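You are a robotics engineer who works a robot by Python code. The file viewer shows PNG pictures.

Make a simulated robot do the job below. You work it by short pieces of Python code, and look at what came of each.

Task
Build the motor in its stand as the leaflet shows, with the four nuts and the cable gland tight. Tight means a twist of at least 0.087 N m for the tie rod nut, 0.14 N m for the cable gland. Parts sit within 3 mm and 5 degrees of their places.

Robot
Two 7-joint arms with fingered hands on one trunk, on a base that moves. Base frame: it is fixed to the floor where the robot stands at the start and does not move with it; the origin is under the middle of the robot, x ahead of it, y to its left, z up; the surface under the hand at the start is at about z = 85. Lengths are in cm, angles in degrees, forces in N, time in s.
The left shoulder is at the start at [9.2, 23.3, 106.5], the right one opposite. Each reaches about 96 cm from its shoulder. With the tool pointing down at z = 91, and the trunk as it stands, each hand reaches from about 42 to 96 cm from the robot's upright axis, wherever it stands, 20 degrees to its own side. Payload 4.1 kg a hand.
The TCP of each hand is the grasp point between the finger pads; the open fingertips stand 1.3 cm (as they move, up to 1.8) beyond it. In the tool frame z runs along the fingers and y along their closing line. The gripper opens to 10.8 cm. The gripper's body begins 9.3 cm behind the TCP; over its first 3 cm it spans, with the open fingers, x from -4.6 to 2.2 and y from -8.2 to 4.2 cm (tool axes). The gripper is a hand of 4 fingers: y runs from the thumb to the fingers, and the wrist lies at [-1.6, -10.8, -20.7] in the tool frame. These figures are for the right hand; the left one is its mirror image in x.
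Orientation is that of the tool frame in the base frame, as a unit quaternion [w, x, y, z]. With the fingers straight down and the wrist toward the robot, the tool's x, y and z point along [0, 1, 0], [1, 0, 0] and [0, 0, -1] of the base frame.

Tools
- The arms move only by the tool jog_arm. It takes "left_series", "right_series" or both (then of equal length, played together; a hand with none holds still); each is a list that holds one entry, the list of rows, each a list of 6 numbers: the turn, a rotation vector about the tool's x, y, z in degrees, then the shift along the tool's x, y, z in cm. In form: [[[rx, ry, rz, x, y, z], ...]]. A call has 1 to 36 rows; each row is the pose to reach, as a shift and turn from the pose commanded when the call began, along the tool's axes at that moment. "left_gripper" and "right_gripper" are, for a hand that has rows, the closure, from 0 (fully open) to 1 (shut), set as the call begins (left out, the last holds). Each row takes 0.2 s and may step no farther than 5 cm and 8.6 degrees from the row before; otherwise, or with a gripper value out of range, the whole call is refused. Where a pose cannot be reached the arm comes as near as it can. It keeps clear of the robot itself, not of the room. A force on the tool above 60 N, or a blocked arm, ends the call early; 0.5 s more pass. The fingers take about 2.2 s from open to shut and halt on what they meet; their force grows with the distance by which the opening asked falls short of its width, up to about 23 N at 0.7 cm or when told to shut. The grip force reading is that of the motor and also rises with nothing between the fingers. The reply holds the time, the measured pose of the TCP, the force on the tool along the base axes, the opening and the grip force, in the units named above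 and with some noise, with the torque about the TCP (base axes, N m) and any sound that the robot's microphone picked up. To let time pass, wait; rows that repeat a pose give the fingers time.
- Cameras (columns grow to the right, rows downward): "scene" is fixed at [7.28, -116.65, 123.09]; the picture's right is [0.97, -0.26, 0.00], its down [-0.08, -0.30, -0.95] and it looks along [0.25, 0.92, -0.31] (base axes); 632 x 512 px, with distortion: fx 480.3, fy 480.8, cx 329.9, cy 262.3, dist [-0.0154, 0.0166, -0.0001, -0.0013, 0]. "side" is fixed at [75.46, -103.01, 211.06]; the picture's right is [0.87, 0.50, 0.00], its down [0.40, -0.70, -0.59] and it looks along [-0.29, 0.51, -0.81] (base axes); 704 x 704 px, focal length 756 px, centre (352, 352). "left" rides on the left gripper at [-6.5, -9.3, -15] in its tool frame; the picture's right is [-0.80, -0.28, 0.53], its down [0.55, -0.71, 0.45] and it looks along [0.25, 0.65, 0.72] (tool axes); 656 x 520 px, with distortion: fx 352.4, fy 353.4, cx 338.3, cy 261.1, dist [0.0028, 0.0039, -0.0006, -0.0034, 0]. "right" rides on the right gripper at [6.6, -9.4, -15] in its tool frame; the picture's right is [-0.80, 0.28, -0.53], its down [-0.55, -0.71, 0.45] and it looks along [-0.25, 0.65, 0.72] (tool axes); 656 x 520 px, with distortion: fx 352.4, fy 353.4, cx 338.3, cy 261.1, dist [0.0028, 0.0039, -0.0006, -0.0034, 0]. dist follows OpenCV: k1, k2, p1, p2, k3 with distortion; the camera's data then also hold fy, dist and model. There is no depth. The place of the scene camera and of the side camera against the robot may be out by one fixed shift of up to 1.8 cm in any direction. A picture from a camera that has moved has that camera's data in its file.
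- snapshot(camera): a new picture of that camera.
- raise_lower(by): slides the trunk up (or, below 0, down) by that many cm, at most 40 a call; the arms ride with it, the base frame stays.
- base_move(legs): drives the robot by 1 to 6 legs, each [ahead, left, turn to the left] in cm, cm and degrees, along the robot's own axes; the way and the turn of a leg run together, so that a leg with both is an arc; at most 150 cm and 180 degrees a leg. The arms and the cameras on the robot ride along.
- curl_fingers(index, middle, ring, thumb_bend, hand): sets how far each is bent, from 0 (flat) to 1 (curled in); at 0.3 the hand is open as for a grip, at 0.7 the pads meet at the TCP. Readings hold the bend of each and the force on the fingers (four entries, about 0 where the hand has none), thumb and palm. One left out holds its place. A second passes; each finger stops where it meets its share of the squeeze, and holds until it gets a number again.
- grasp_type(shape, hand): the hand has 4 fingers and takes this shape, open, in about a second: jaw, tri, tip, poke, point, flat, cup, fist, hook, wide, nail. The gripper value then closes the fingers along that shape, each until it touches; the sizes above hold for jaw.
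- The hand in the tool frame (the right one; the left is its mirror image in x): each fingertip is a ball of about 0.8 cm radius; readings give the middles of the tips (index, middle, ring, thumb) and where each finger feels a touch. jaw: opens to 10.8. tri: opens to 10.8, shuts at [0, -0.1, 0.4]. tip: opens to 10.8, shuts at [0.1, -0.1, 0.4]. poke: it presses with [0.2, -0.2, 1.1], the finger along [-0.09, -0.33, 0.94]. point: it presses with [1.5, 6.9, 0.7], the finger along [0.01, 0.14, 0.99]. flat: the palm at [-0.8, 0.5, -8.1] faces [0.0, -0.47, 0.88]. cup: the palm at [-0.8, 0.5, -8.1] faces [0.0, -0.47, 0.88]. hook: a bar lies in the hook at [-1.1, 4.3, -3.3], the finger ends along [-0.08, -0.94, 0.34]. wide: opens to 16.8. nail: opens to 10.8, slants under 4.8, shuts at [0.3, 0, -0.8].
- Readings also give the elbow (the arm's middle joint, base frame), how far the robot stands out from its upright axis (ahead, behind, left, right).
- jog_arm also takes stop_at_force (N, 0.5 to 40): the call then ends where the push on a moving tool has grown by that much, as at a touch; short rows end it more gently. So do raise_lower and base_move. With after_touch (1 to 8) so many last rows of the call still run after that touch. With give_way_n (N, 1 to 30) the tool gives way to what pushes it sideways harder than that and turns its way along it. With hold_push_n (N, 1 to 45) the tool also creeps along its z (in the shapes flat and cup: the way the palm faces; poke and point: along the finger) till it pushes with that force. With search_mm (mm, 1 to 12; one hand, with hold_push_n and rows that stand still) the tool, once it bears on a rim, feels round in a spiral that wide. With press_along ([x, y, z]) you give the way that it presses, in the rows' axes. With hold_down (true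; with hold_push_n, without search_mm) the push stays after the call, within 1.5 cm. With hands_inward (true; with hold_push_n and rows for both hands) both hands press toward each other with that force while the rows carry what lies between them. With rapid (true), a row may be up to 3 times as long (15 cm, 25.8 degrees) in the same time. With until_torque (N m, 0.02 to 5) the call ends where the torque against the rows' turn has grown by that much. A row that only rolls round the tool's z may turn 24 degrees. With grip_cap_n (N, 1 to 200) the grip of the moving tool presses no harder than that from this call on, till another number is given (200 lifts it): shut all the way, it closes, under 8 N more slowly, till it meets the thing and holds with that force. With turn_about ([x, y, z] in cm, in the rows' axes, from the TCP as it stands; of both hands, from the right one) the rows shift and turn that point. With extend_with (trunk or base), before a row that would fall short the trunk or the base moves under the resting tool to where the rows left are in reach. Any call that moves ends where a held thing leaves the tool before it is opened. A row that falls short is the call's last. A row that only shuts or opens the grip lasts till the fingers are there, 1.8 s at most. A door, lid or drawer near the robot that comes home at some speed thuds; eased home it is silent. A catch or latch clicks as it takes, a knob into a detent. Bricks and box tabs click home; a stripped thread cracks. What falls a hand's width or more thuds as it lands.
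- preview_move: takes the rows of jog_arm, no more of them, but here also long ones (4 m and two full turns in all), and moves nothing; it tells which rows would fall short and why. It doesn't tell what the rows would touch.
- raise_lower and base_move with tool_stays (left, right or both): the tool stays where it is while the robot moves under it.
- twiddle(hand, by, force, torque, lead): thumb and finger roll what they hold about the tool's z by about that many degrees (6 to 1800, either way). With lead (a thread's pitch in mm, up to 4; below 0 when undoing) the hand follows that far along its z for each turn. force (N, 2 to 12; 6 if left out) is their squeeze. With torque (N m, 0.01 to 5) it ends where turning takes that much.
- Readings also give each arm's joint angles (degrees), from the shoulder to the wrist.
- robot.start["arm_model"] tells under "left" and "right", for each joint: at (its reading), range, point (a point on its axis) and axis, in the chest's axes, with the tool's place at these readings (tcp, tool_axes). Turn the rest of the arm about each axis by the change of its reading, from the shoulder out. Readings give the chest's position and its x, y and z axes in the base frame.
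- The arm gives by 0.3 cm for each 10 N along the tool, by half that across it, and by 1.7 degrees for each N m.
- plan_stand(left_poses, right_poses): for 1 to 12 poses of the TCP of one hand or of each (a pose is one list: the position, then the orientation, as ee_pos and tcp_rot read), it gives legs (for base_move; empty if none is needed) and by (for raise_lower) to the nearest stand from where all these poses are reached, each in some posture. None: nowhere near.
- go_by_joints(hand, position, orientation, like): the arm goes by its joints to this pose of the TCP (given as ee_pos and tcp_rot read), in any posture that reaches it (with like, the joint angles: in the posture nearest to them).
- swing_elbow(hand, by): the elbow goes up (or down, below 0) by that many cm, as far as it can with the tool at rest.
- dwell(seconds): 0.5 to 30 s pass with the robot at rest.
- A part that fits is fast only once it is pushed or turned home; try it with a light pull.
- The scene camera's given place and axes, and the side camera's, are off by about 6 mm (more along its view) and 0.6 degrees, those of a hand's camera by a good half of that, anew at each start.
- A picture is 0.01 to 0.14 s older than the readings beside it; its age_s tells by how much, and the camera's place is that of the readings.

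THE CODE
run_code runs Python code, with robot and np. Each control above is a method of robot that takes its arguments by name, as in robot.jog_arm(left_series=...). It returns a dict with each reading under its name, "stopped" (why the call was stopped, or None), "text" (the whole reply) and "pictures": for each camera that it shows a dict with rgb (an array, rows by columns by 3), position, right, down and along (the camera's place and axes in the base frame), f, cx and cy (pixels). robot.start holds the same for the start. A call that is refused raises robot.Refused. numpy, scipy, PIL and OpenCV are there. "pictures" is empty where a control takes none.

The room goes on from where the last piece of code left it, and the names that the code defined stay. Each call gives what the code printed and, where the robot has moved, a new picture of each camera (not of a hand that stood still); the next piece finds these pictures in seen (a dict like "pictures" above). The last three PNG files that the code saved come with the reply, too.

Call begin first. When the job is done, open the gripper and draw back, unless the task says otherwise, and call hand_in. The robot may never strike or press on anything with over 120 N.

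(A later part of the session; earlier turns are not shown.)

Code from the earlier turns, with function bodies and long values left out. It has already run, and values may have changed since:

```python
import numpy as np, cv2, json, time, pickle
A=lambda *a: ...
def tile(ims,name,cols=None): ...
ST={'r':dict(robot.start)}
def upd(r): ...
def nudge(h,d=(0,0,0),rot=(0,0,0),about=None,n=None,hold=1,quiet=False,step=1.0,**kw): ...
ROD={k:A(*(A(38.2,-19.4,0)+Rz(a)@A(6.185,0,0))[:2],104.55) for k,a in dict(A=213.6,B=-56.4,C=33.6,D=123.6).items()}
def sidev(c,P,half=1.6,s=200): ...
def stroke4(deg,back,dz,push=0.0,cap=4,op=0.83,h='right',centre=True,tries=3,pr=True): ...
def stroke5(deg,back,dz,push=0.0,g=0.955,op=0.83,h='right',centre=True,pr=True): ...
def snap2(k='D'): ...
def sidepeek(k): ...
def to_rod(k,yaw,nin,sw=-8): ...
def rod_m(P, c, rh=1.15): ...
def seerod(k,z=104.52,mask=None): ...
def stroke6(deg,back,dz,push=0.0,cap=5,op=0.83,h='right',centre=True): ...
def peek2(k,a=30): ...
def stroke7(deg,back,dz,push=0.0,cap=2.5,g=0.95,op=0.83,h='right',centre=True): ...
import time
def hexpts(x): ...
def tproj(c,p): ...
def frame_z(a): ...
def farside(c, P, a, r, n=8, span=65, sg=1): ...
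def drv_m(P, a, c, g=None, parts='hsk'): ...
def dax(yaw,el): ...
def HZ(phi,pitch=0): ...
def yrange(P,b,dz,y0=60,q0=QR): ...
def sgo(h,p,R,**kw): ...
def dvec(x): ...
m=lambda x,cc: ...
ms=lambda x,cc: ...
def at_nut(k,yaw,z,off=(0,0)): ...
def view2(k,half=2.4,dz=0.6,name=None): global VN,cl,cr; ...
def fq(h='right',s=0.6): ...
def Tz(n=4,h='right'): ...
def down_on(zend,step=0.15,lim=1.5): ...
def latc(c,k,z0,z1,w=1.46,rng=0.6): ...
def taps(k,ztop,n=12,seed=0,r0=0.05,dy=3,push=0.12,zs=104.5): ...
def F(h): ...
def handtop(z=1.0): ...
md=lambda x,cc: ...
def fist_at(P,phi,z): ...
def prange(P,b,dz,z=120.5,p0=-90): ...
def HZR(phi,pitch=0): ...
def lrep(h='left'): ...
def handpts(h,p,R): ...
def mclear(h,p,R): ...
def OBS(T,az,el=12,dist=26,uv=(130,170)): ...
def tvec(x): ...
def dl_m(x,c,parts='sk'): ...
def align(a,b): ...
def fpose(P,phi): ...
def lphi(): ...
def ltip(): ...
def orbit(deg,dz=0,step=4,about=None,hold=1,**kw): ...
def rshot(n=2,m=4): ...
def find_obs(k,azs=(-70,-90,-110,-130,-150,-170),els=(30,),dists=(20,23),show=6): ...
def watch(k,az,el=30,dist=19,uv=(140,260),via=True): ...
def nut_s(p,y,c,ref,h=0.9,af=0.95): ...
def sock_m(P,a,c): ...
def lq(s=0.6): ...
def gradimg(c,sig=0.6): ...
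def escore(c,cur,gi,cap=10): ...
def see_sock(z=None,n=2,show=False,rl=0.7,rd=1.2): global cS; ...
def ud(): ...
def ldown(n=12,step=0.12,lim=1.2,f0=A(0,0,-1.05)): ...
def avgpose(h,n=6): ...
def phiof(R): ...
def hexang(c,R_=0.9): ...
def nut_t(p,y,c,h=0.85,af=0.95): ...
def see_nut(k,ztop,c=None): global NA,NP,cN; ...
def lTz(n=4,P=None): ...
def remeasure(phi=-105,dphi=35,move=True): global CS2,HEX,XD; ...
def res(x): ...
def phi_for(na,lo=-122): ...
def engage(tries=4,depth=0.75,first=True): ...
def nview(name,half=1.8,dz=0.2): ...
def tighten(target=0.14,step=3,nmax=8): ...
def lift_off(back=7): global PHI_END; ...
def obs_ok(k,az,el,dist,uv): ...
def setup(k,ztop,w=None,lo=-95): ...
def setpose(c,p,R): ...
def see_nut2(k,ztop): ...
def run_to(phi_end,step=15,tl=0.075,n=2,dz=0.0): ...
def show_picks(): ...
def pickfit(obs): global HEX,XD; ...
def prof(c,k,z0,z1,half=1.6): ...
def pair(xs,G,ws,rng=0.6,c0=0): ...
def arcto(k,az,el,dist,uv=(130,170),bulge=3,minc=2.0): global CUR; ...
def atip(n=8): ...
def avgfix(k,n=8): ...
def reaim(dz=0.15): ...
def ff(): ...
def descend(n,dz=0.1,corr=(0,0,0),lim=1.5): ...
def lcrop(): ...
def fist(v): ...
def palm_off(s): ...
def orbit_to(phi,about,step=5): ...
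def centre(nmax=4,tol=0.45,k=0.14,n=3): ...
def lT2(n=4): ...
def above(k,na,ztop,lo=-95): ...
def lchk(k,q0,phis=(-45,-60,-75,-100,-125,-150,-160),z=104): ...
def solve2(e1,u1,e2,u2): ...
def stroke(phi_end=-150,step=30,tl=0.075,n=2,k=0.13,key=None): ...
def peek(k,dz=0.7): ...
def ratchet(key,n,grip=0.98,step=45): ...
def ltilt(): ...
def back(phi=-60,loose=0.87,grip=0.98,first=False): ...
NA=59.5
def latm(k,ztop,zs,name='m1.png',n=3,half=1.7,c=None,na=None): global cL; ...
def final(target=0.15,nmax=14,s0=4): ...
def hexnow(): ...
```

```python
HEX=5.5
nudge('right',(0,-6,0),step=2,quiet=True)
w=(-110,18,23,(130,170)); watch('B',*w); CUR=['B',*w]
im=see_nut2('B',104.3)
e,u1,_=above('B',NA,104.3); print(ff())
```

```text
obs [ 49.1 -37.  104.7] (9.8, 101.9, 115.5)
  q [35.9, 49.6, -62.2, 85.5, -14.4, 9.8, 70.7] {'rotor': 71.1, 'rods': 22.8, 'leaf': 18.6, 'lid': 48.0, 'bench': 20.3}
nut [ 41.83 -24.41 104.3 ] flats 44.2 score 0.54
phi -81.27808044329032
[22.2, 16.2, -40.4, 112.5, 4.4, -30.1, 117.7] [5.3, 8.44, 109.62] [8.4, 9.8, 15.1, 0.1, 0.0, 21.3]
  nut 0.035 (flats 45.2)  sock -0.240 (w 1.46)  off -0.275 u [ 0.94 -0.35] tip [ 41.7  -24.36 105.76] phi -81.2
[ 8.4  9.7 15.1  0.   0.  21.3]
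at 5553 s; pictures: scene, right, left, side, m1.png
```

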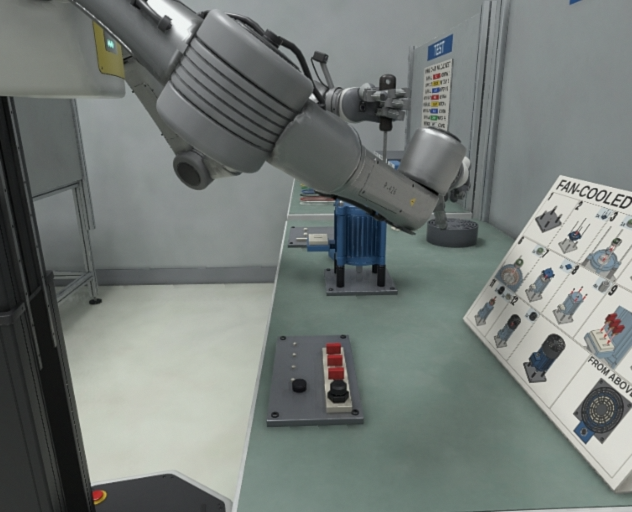

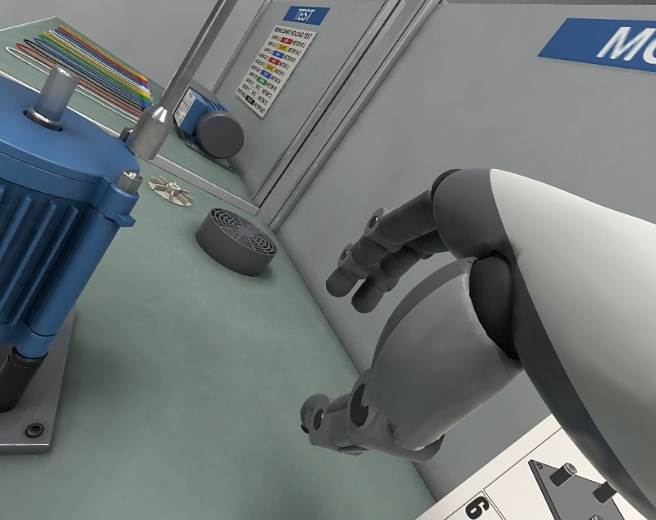

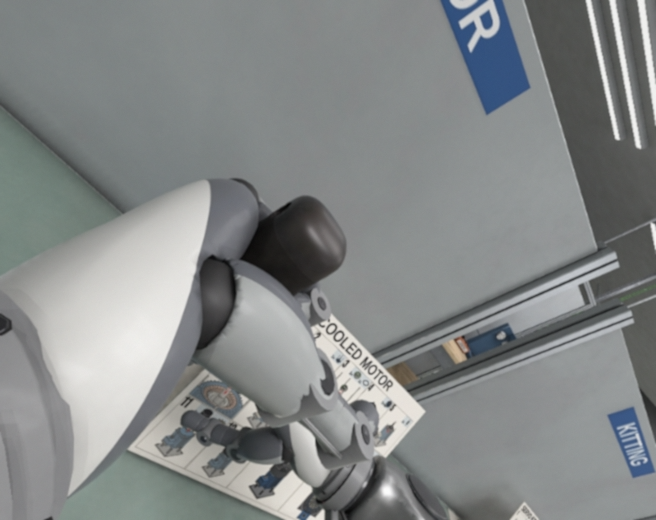

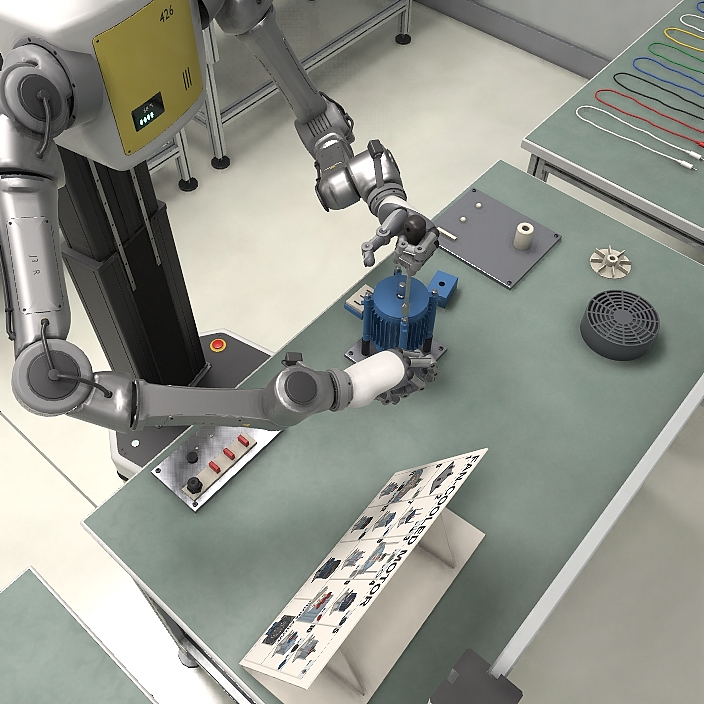

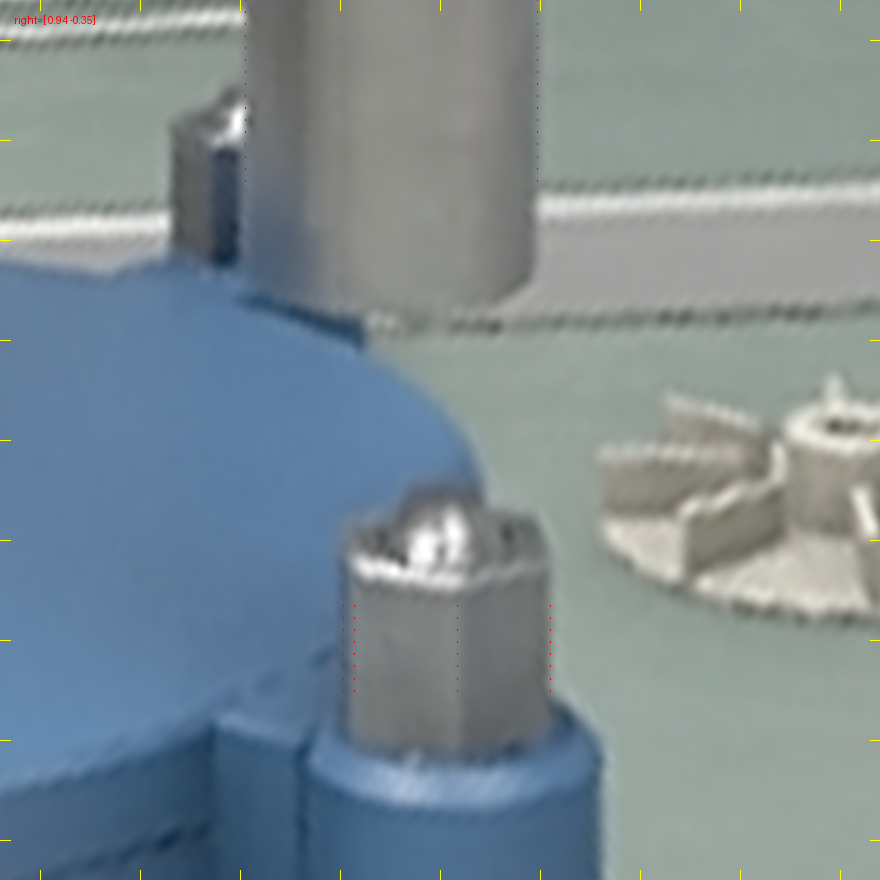

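```python
def two_view(k,ztop,zs,w1,w2,e,u1,dz):
    nudge('left',-e*u1+A(0,0,dz),step=0.3,quiet=True,hold=2); reaim()
    e1,u1,im1=latm(k,ztop,zs,name=None)
    arcto(k,*w2); reaim(); e2,u2,im2=latm(k,ztop,zs,name=None)
    d=solve2(e1,u1,e2,u2)
    if np.linalg.norm(d)>0.9: tile([im1,im2],'m1.png'); time.sleep(0.3); return None
    nudge('left',d,n=2,quiet=True,hold=1); reaim(); e2,u2,im2=latm(k,ztop,zs,name=None)
    if abs(e2)>0.025: nudge('left',solve2(0,u1,e2,u2),n=1,quiet=True,hold=1); reaim(); e2,u2,im2=latm(k,ztop,zs,name=None)
    arcto(k,*w1); reaim(); e1,u1,im1=latm(k,ztop,zs,name=None); tile([im1,im2],'m1.png'); time.sleep(0.3); print(ff())
    return e1,u1,e2,u2
res=two_view('B',104.3,104.95,(-110,18,23),(-178,18,27),e,u1,-0.65)
```

```text
nut 0.025 (flats 47.2)  sock 0.065 (w 1.49)  off 0.040 u [ 0.94 -0.35] tip [ 41.97 -24.47 105.06] phi -81.2
  clear [11.1, 11.7, 11.4, 10.3, 8.8] driver [12.5, 13.8, 14.4, 14.3, 13.8]
  q [6.5, 23.9, -60.7, 119.9, -53.5, -87.7, 77.6] [-6.34, -59.6, 107.47] 
  nut -0.040 (flats 45.2)  sock -0.115 (w 1.43)  off -0.075 u [ 0.04 -1.  ] tip [ 41.96 -24.44 104.88] phi -81.2
  nut -0.035 (flats 45.2)  sock -0.035 (w 1.45)  off -0.000 u [ 0.04 -1.  ] tip [ 41.73 -24.48 104.88] phi -81.2
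  clear [10.3, 11.4, 11.7, 11.1, 9.8] driver [14.2, 14.3, 13.8, 12.6, 11.2]
  q [35.3, 49.1, -61.4, 85.4, -14.0, 9.4, 70.1] [9.43, -72.23, 123.14] 
  nut 0.070 (flats 46.2)  sock 0.075 (w 1.53)  off 0.005 u [ 0.94 -0.34] tip [ 41.87 -24.66 104.93] phi -81.2
[ 8.5  9.8 15.1  0.   0.1 21.2]
at 5576 s; pictures: scene, left, side, m1.png
```

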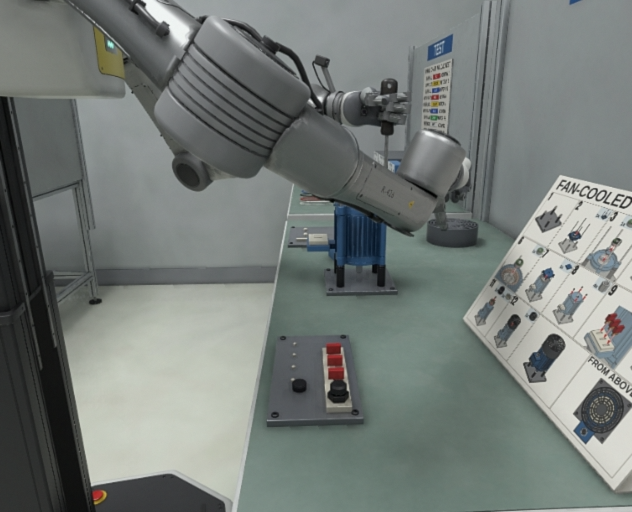

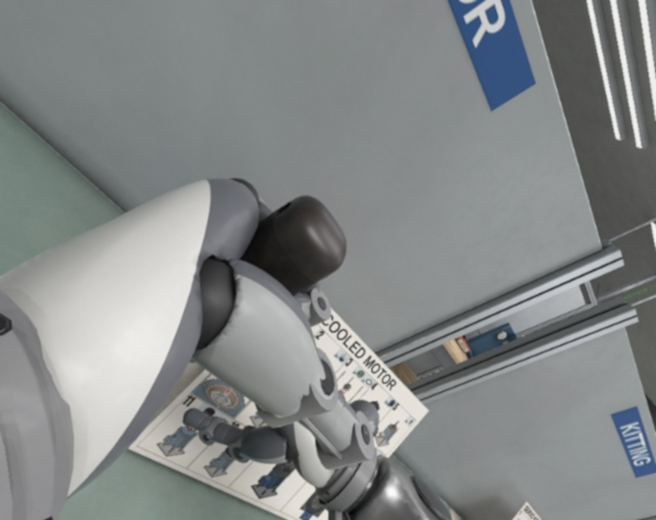

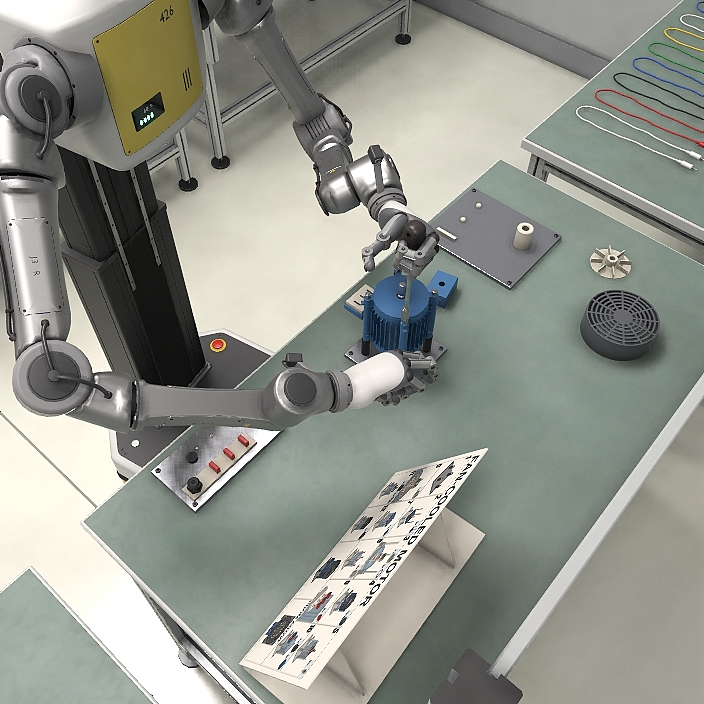

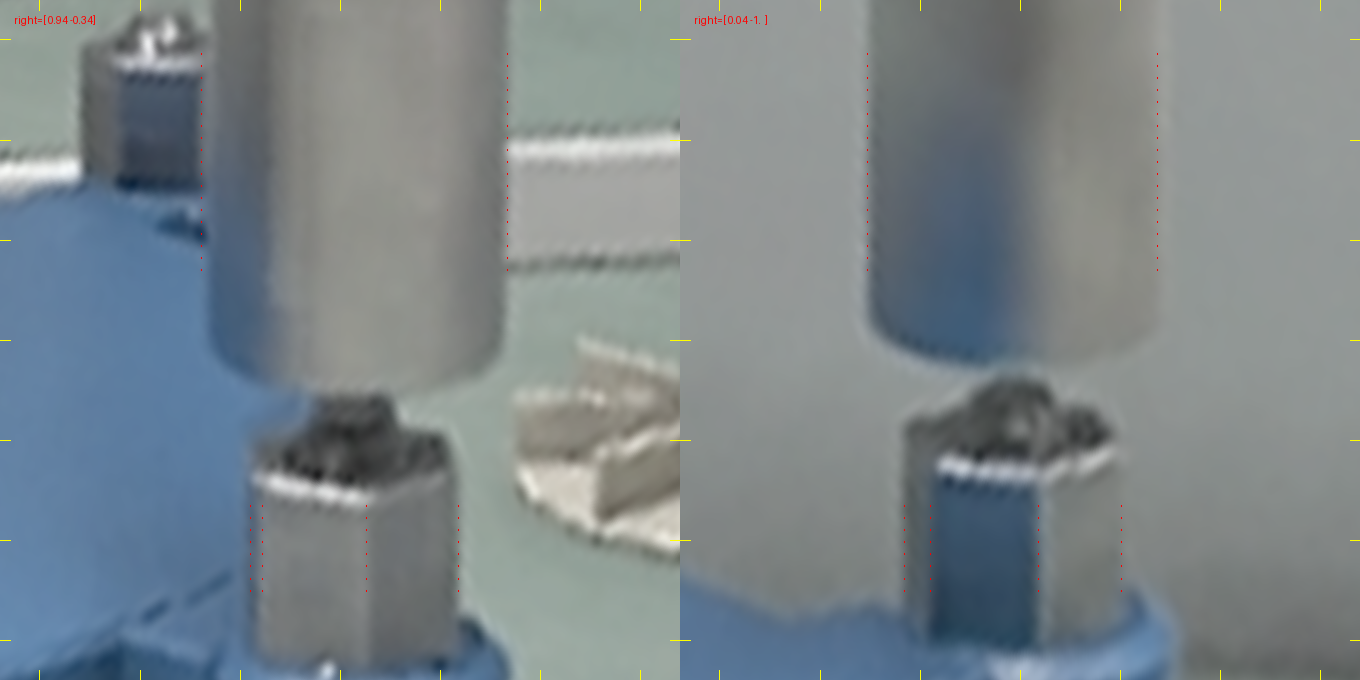

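```python
orbit(-1.0,step=1); reaim(); e1,u1,im1=latm('B',104.3,104.95,name=None)
ok=descend(1,0.25,corr=-(e1+0.01)*u1); ok=ok and descend(9,0.1)
tile([im1,sidev(rshot(3),ROD['B']+A(0,0,-0.2),1.7,200)],'m1.png'); time.sleep(0.3)
```

```text
nut 0.070 (flats 47.2)  sock 0.095 (w 1.53)  off 0.025 u [ 0.94 -0.34] tip [ 41.93 -24.58 104.95] phi -80.3
   tip [ 41.91 -24.54 104.64] phi -80.3 F [-0.07  0.11 -0.95] ff [8.3, 9.8, 15.1, 0.1, 0.0, 21.2] 
   tip [ 41.91 -24.54 104.64] phi -80.3 F [-0.04 -0.18 -0.8 ] ff [8.4, 9.8, 15.1, 0.0, 0.1, 21.1] 
   tip [ 41.89 -24.59 104.5 ] phi -80.3 F [-0.24  0.1  -1.09] ff [8.4, 9.8, 15.0, 0.1, 0.1, 21.3] 
   tip [ 41.72 -24.74 104.42] phi -80.2 F [ 0.42 -0.03 -0.86] ff [8.5, 9.8, 15.3, 0.0, 0.0, 21.2] 
   tip [ 41.81 -24.67 104.41] phi -80.2 F [ 0.38 -0.02 -1.15] ff [8.5, 9.7, 15.3, 0.0, 0.1, 21.2] 
   tip [ 41.81 -24.67 104.41] phi -80.2 F [ 0.27  0.1  -1.33] ff [8.5, 9.7, 15.3, 0.1, 0.0, 21.0] 
   tip [ 41.8  -24.59 104.18] phi -80.3 F [ 0.26  0.13 -1.1 ] ff [8.3, 9.7, 15.2, 0.0, 0.0, 21.1] 
   tip [ 41.77 -24.6  104.13] phi -80.3 F [-0.07  0.01 -1.38] ff [8.4, 9.6, 15.3, 0.0, 0.1, 21.0] 
   tip [ 41.78 -24.63 103.93] phi -80.3 F [ 0.17 -0.28 -0.91] ff [8.5, 9.5, 15.4, 0.1, 0.0, 21.0] 
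   tip [ 41.94 -24.51 103.8 ] phi -80.3 F [-0.08  0.14 -0.85] ff [8.3, 9.6, 15.3, 0.0, 0.0, 20.8]
at 5592 s; pictures: scene, left, side, m1.png
```

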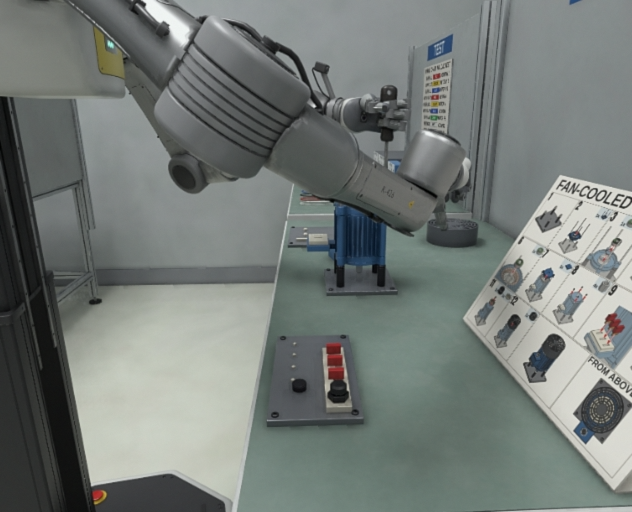

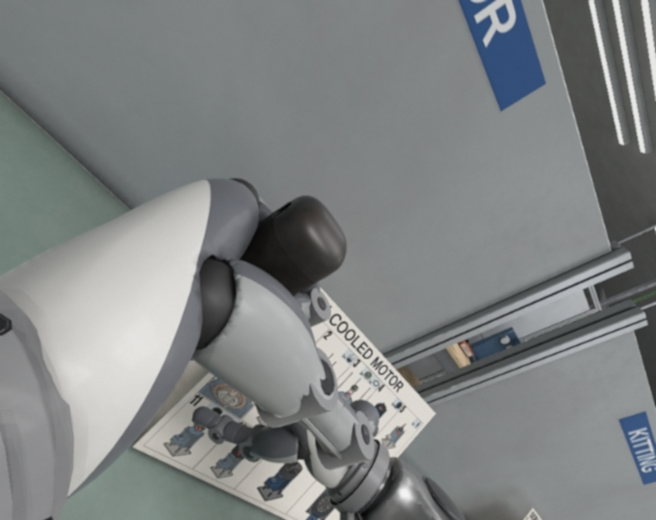

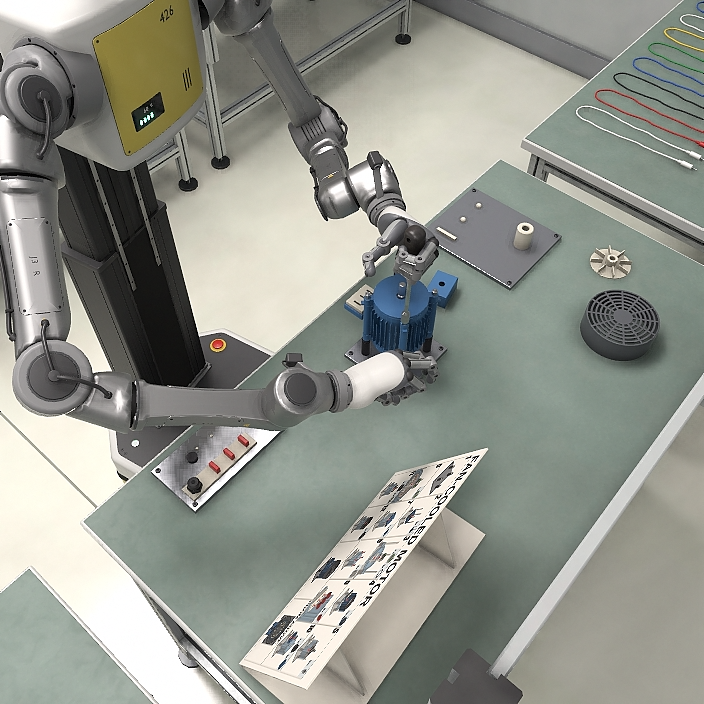

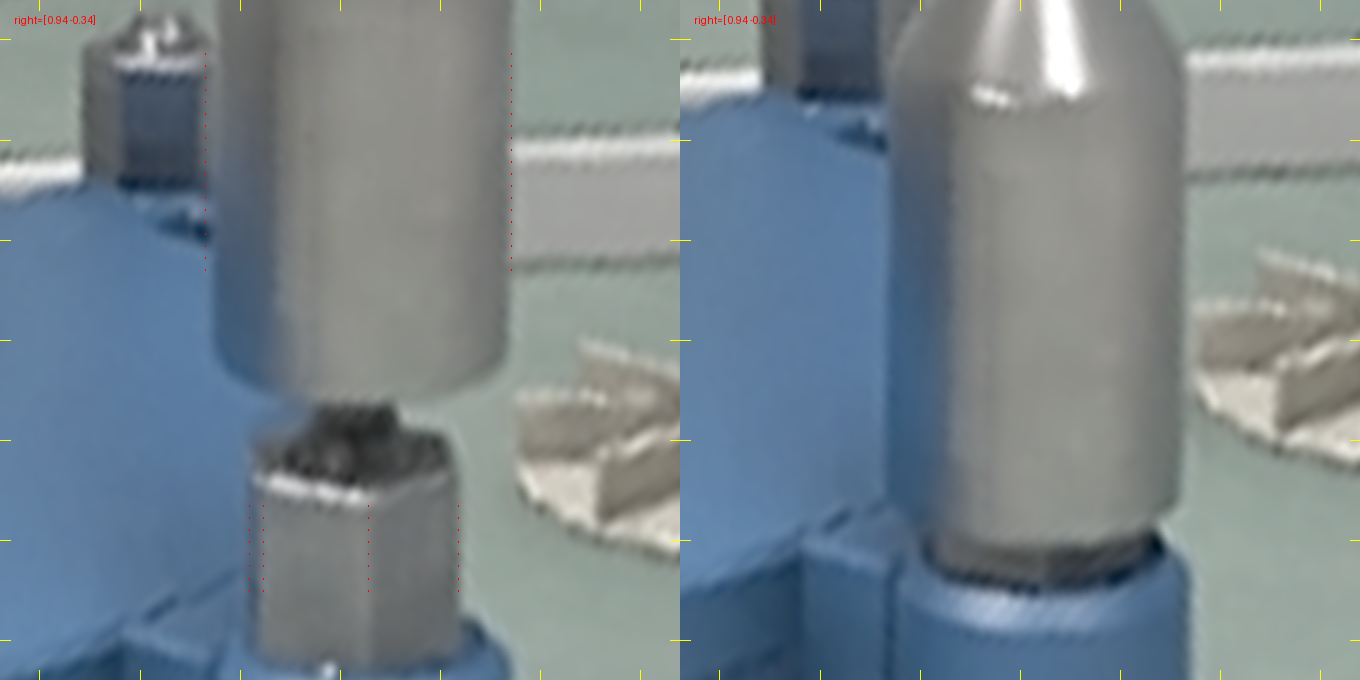

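```python
AX=atip(2); print(AX)
h=final(0.165,nmax=16,s0=3); print(np.round(h,3))
tile([lcrop(),sidev(rshot(3),ROD['B']+A(0,0,-0.2),1.7,160)],'m2.png'); time.sleep(0.3)
```

```text
[ 41.94 -24.51 103.8 ]
   phi -83.2 tip [ 41.78 -24.72 103.78] Tz 0.031 Txy [0.02 0.04] F [ 0.3  0.2 -2.4] ff [8.5, 9.6, 15.9, 0.0, 0.0, 20.8] 
   phi -86.2 tip [ 41.82 -24.65 103.81] Tz 0.102 Txy [ 0.03 -0.13] F [-0.5 -0.1 -0.3] ff [8.6, 10.2, 14.7, 0.0, 0.0, 20.8] 
   phi -88.5 tip [ 41.68 -24.52 103.81] Tz 0.219 Txy [ 0.02 -0.12] F [-0.6 -0.  -0.2] ff [8.5, 10.4, 13.8, 0.1, 0.0, 20.3] 
   phi -88.5 tip [ 41.68 -24.51 103.81] Tz 0.222 Txy [ 0.01 -0.12] F [-0.7 -0.1 -0.3] ff [8.5, 10.5, 13.8, 0.1, 0.1, 20.4] 
[0.03 0.1  0.22]
at 5604 s; pictures: scene, left, side, m2.png
```

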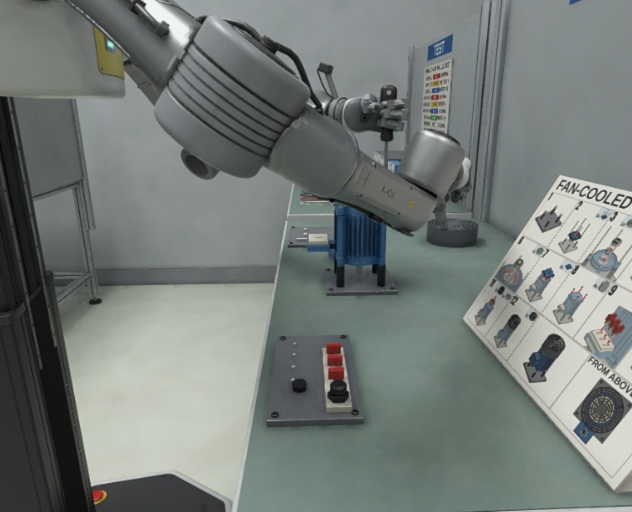

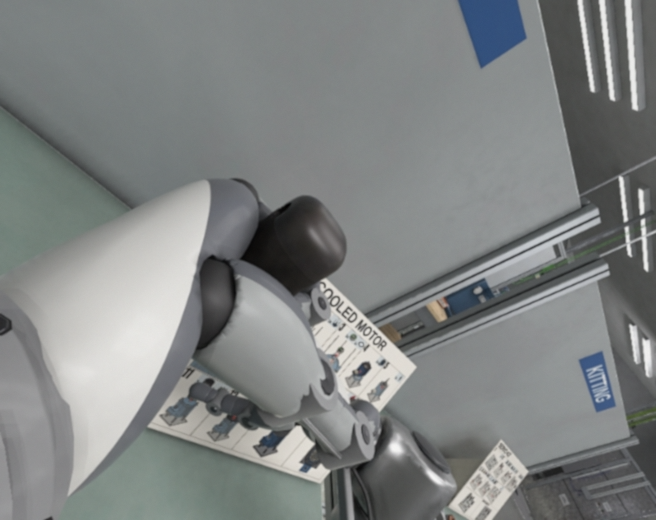

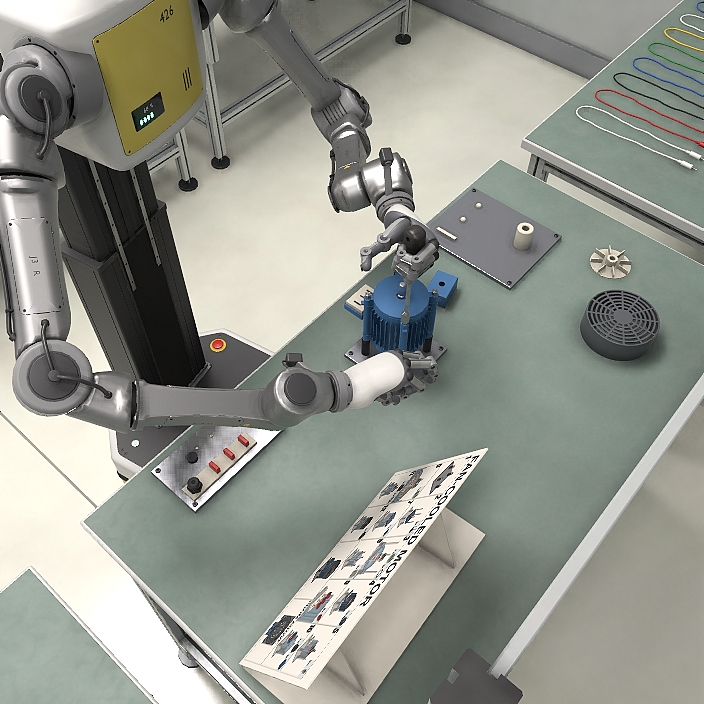

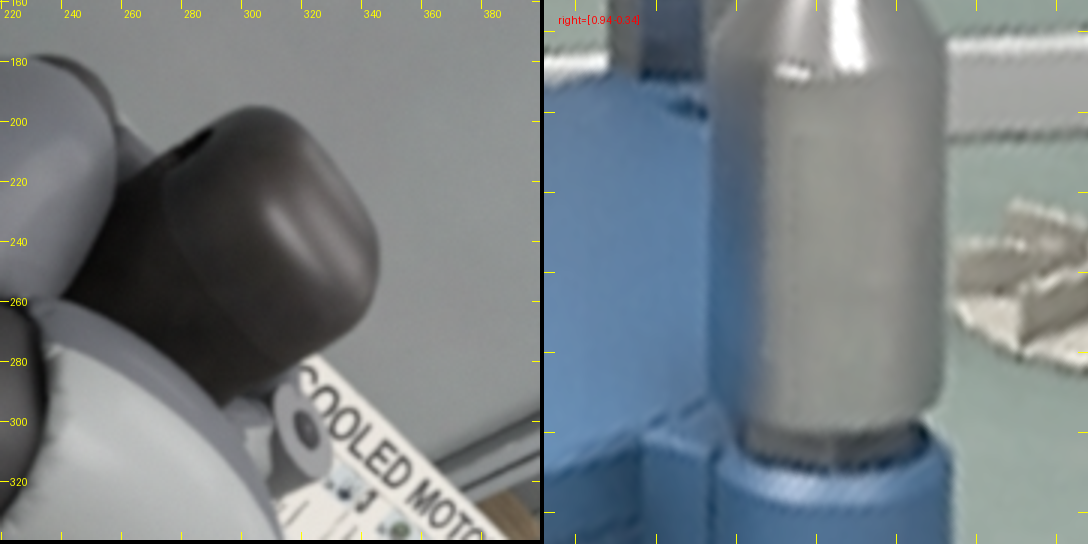

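```python
ok=lift_off(back=7.5); print(ff()); nudge('left',(0,0,5),step=1.5,quiet=True)
for w in [(-100,18,31,(130,170)),(-165,18,26,(130,170)),(-170,18,25,(130,170))]: obs_ok('D',*w)
lchk('D',ST['r']['left_joint angles'],phis=(-60,-100,-150)); print(lcrop().save('m2.png'))
```

```text
phi -81.1 z 103.79  Tz 0.007 Txy [-0.   -0.01] F [ 0.1  0.  -0.9] ff [8.7, 9.5, 15.4, 0.0, 0.0, 20.8] 
   tip [ 41.87 -24.69 104.12] phi -81.2 F [-0.05  0.29 -1.2 ] ff [8.9, 9.4, 15.3, 0.0, 0.0, 20.7] 
   tip [ 41.78 -24.61 104.42] phi -81.2 F [-0.1   0.12 -0.75] ff [8.9, 9.4, 15.3, 0.0, 0.0, 20.6] 
   tip [ 41.82 -24.71 104.51] phi -81.1 F [ 0.14 -0.16 -0.89] ff [8.7, 9.4, 15.4, 0.0, 0.0, 20.8] 
   tip [ 41.92 -24.67 104.93] phi -81.1 F [-0.14  0.02 -0.94] ff [8.6, 9.4, 15.4, 0.0, 0.0, 20.8] 
[ 8.6  9.4 15.4  0.   0.  20.8]
D -100 18 31 (130, 170) [ 42.9 -32.7 107.1] (3.8, 104.4, 118.0) near axis 16.3 high 17.1 [ 38.  53. -67.  94. -16.  12.  72.] 0 22.9
D -165 18 26 (130, 170) [ 26.1 -28.2 105.6] (3.6, 102.8, 116.4) near axis 12.9 high 14.9 [  2.  18. -64. 119. -57. -77.  71.] 0 47.9
D -170 18 25 (130, 170) [ 25.8 -27.3 105.3] (3.1, 102.5, 116.1) near axis 12.3 high 14.1 [  2.  14. -64. 116. -61. -81.  73.] 0 48.7
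   -60 [  2.   9. -33. 124. -18. -36. 120.] 0 marg 20
   -100 [ 24.  50. -52. 123.  27.  -5. 116.] 0 marg 21
   -150 [  71.   54. -107.   92.   15.   64.  139.] 0 marg 33
None
at 5614 s; pictures: scene, left, side, m2.png
```

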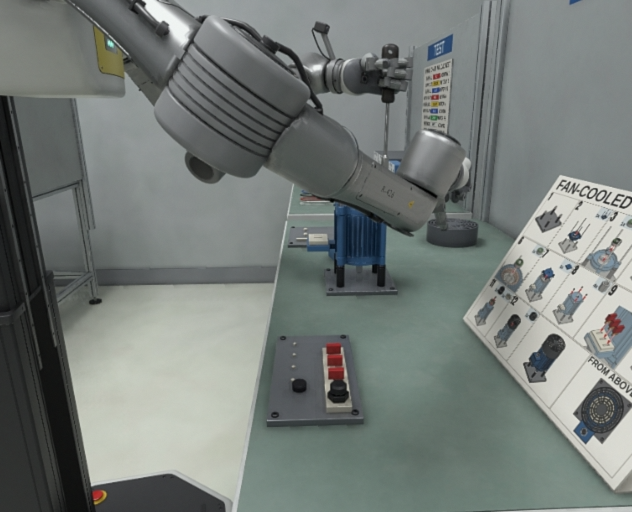

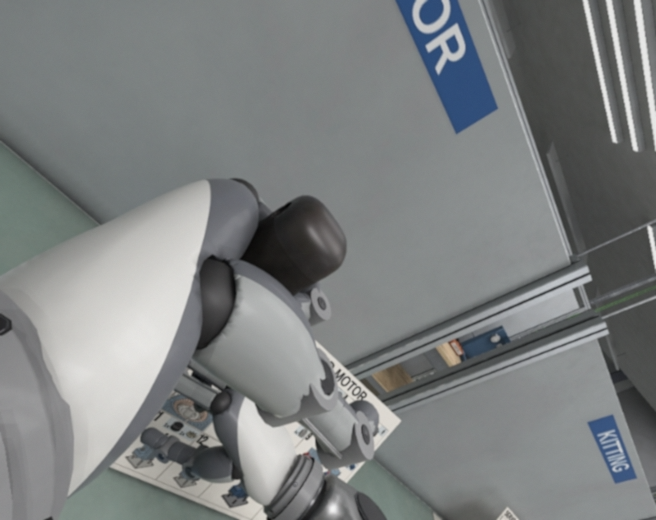

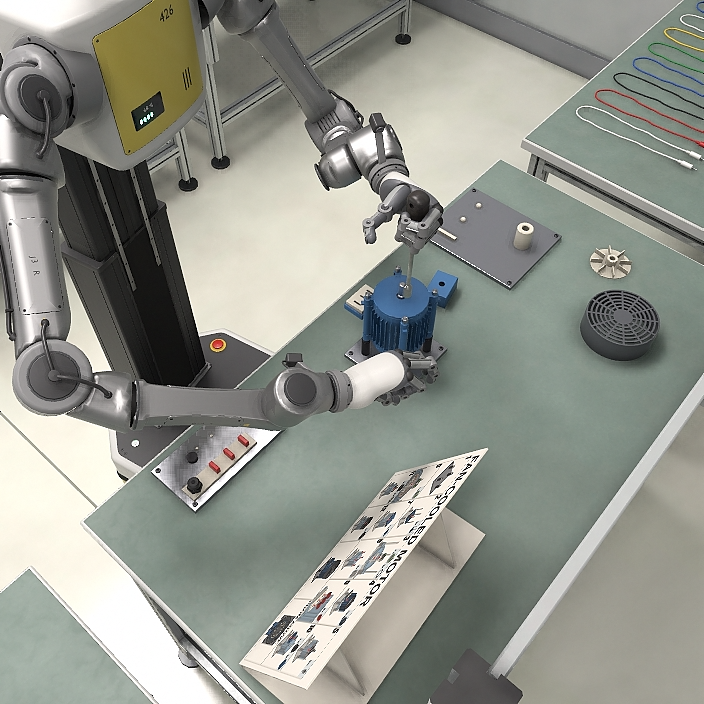

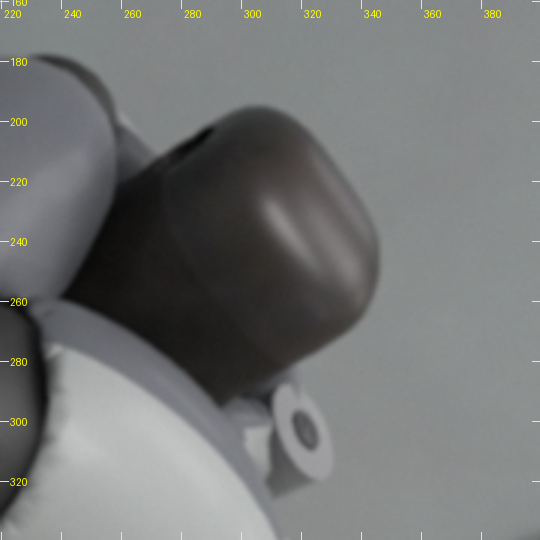

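```python
sgo('left',*fpose((*ROD['D'][:2],112),-110),step=2,astep=4,quiet=True)
arcto('D',-100,18,31); im=see_nut2('D',104.3)
e,u1,_=above('D',NA,104.3,lo=-125); print(ff())
if abs(e)<0.7: res=two_view('D',104.3,104.95,(-100,18,31),(-168,18,26),e,u1,105.0-ltip()[2])
```

```text
clear [8.4, 3.8] driver [21.5, 16.3]
  q [37.7, 53.3, -66.8, 94.7, -15.3, 11.3, 71.3] [9.85, -73.95, 125.59] 
nut [ 34.91 -14.22 104.3 ] flats 18.5 score 0.52
phi -107.01315980396748
[34.6, 58.1, -61.3, 124.5, 44.7, 2.8, 106.8] [8.04, 29.7, 127.25] [8.2, 9.1, 15.0, 0.0, 0.0, 19.3]
  nut 0.135 (flats 18.5)  sock 0.145 (w 1.47)  off 0.010 u [ 0.99 -0.17] tip [ 35.07 -14.23 105.53] phi -107.1
[ 8.3  9.1 15.1  0.   0.  19.3]
  nut 0.135 (flats 18.5)  sock 0.055 (w 1.47)  off -0.080 u [ 0.99 -0.17] tip [ 34.94 -14.18 104.9 ] phi -107.2
  clear [5.0, 5.9, 6.0, 5.2, 3.9] driver [16.8, 16.9, 16.2, 14.7, 13.0]
  q [9.2, 20.8, -72.1, 118.8, -56.5, -88.4, 78.3] [-4.82, -57.78, 107.08] 
  nut -0.095 (flats 18.5)  sock 1.395 (w 1.51)  off 1.490 u [ 0.21 -0.98] tip [ 34.96 -14.29 104.92] phi -107.2
at 5638 s; pictures: scene, right, left, side, m1.png
```

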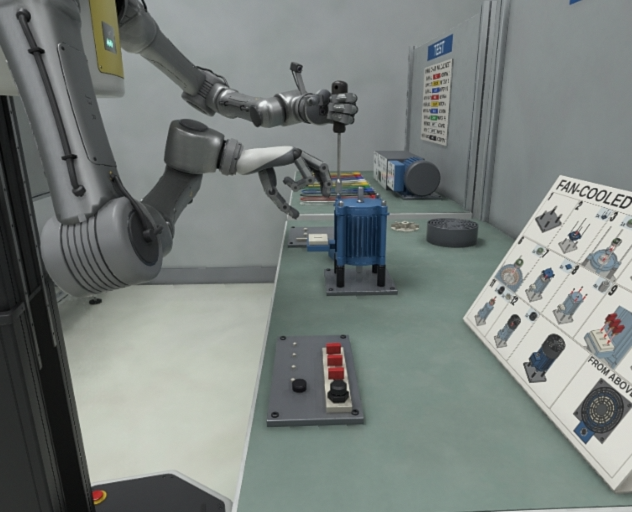

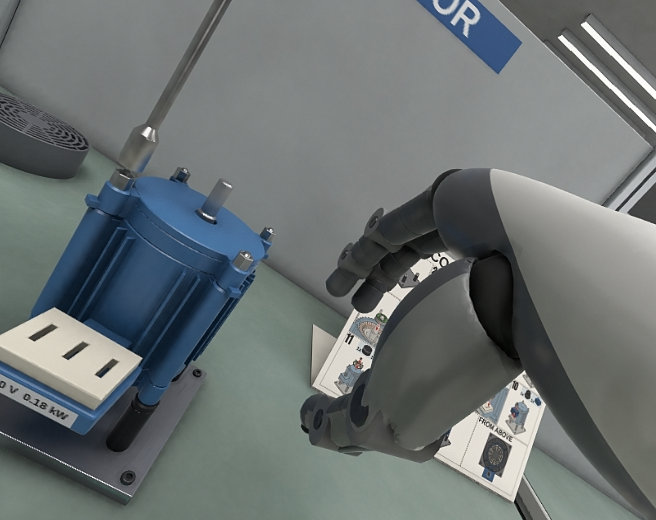

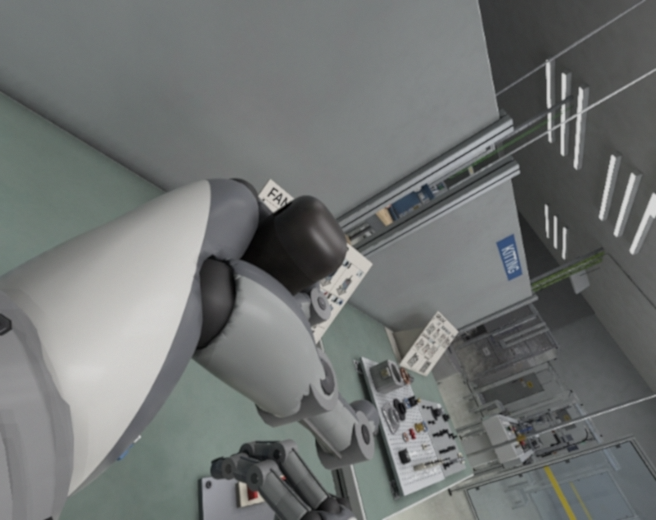

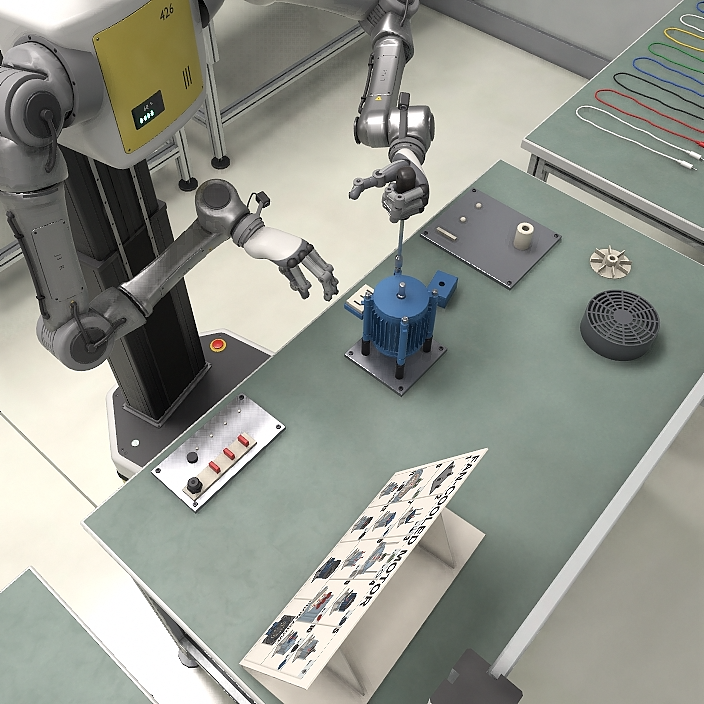

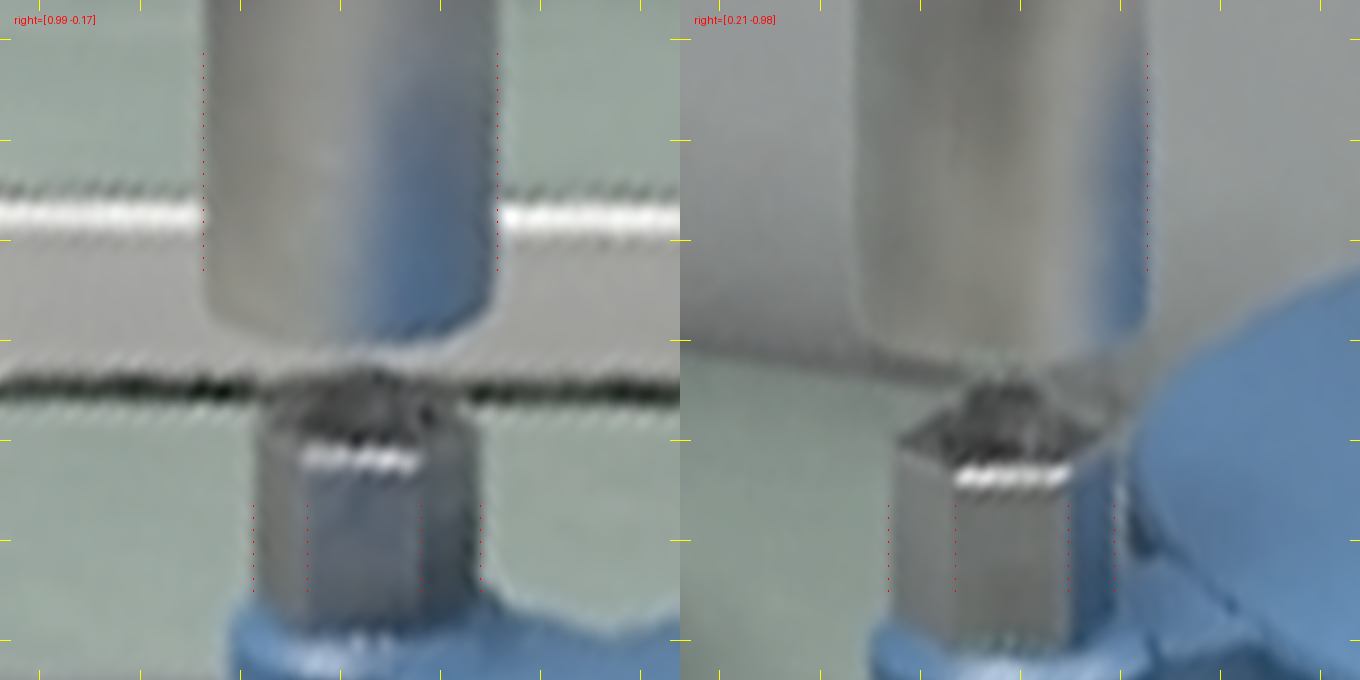

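```python
u2=A(0.21,-0.98,0); nudge('left',solve2(-0.08,u1,0.0,u2),n=1,quiet=True); reaim()
im2=sidev(rshot(3),ROD['D']+A(0,0,0.25),1.7,200)
arcto('D',-100,18,31); reaim(); e1,u1,im1=latm('D',104.3,104.95,name=None); tile([im1,im2],'m1.png'); time.sleep(0.3); print(ff()); lcrop().save('m2.png'); time.sleep(0.3)
```

```text
clear [5.2, 6.0, 5.9, 5.0, 3.8] driver [14.6, 16.0, 16.7, 16.6, 16.0]
  q [38.2, 53.2, -66.9, 94.4, -17.4, 11.6, 73.1] [9.6, -73.71, 125.7] 
  nut 0.045 (flats 17.5)  sock 0.140 (w 1.48)  off 0.095 u [ 0.99 -0.17] tip [ 35.   -14.28 104.89] phi -107.1
[ 8.2  9.  15.   0.   0.  19.2]
at 5650 s; pictures: scene, right, side, m1.png, m2.png
```

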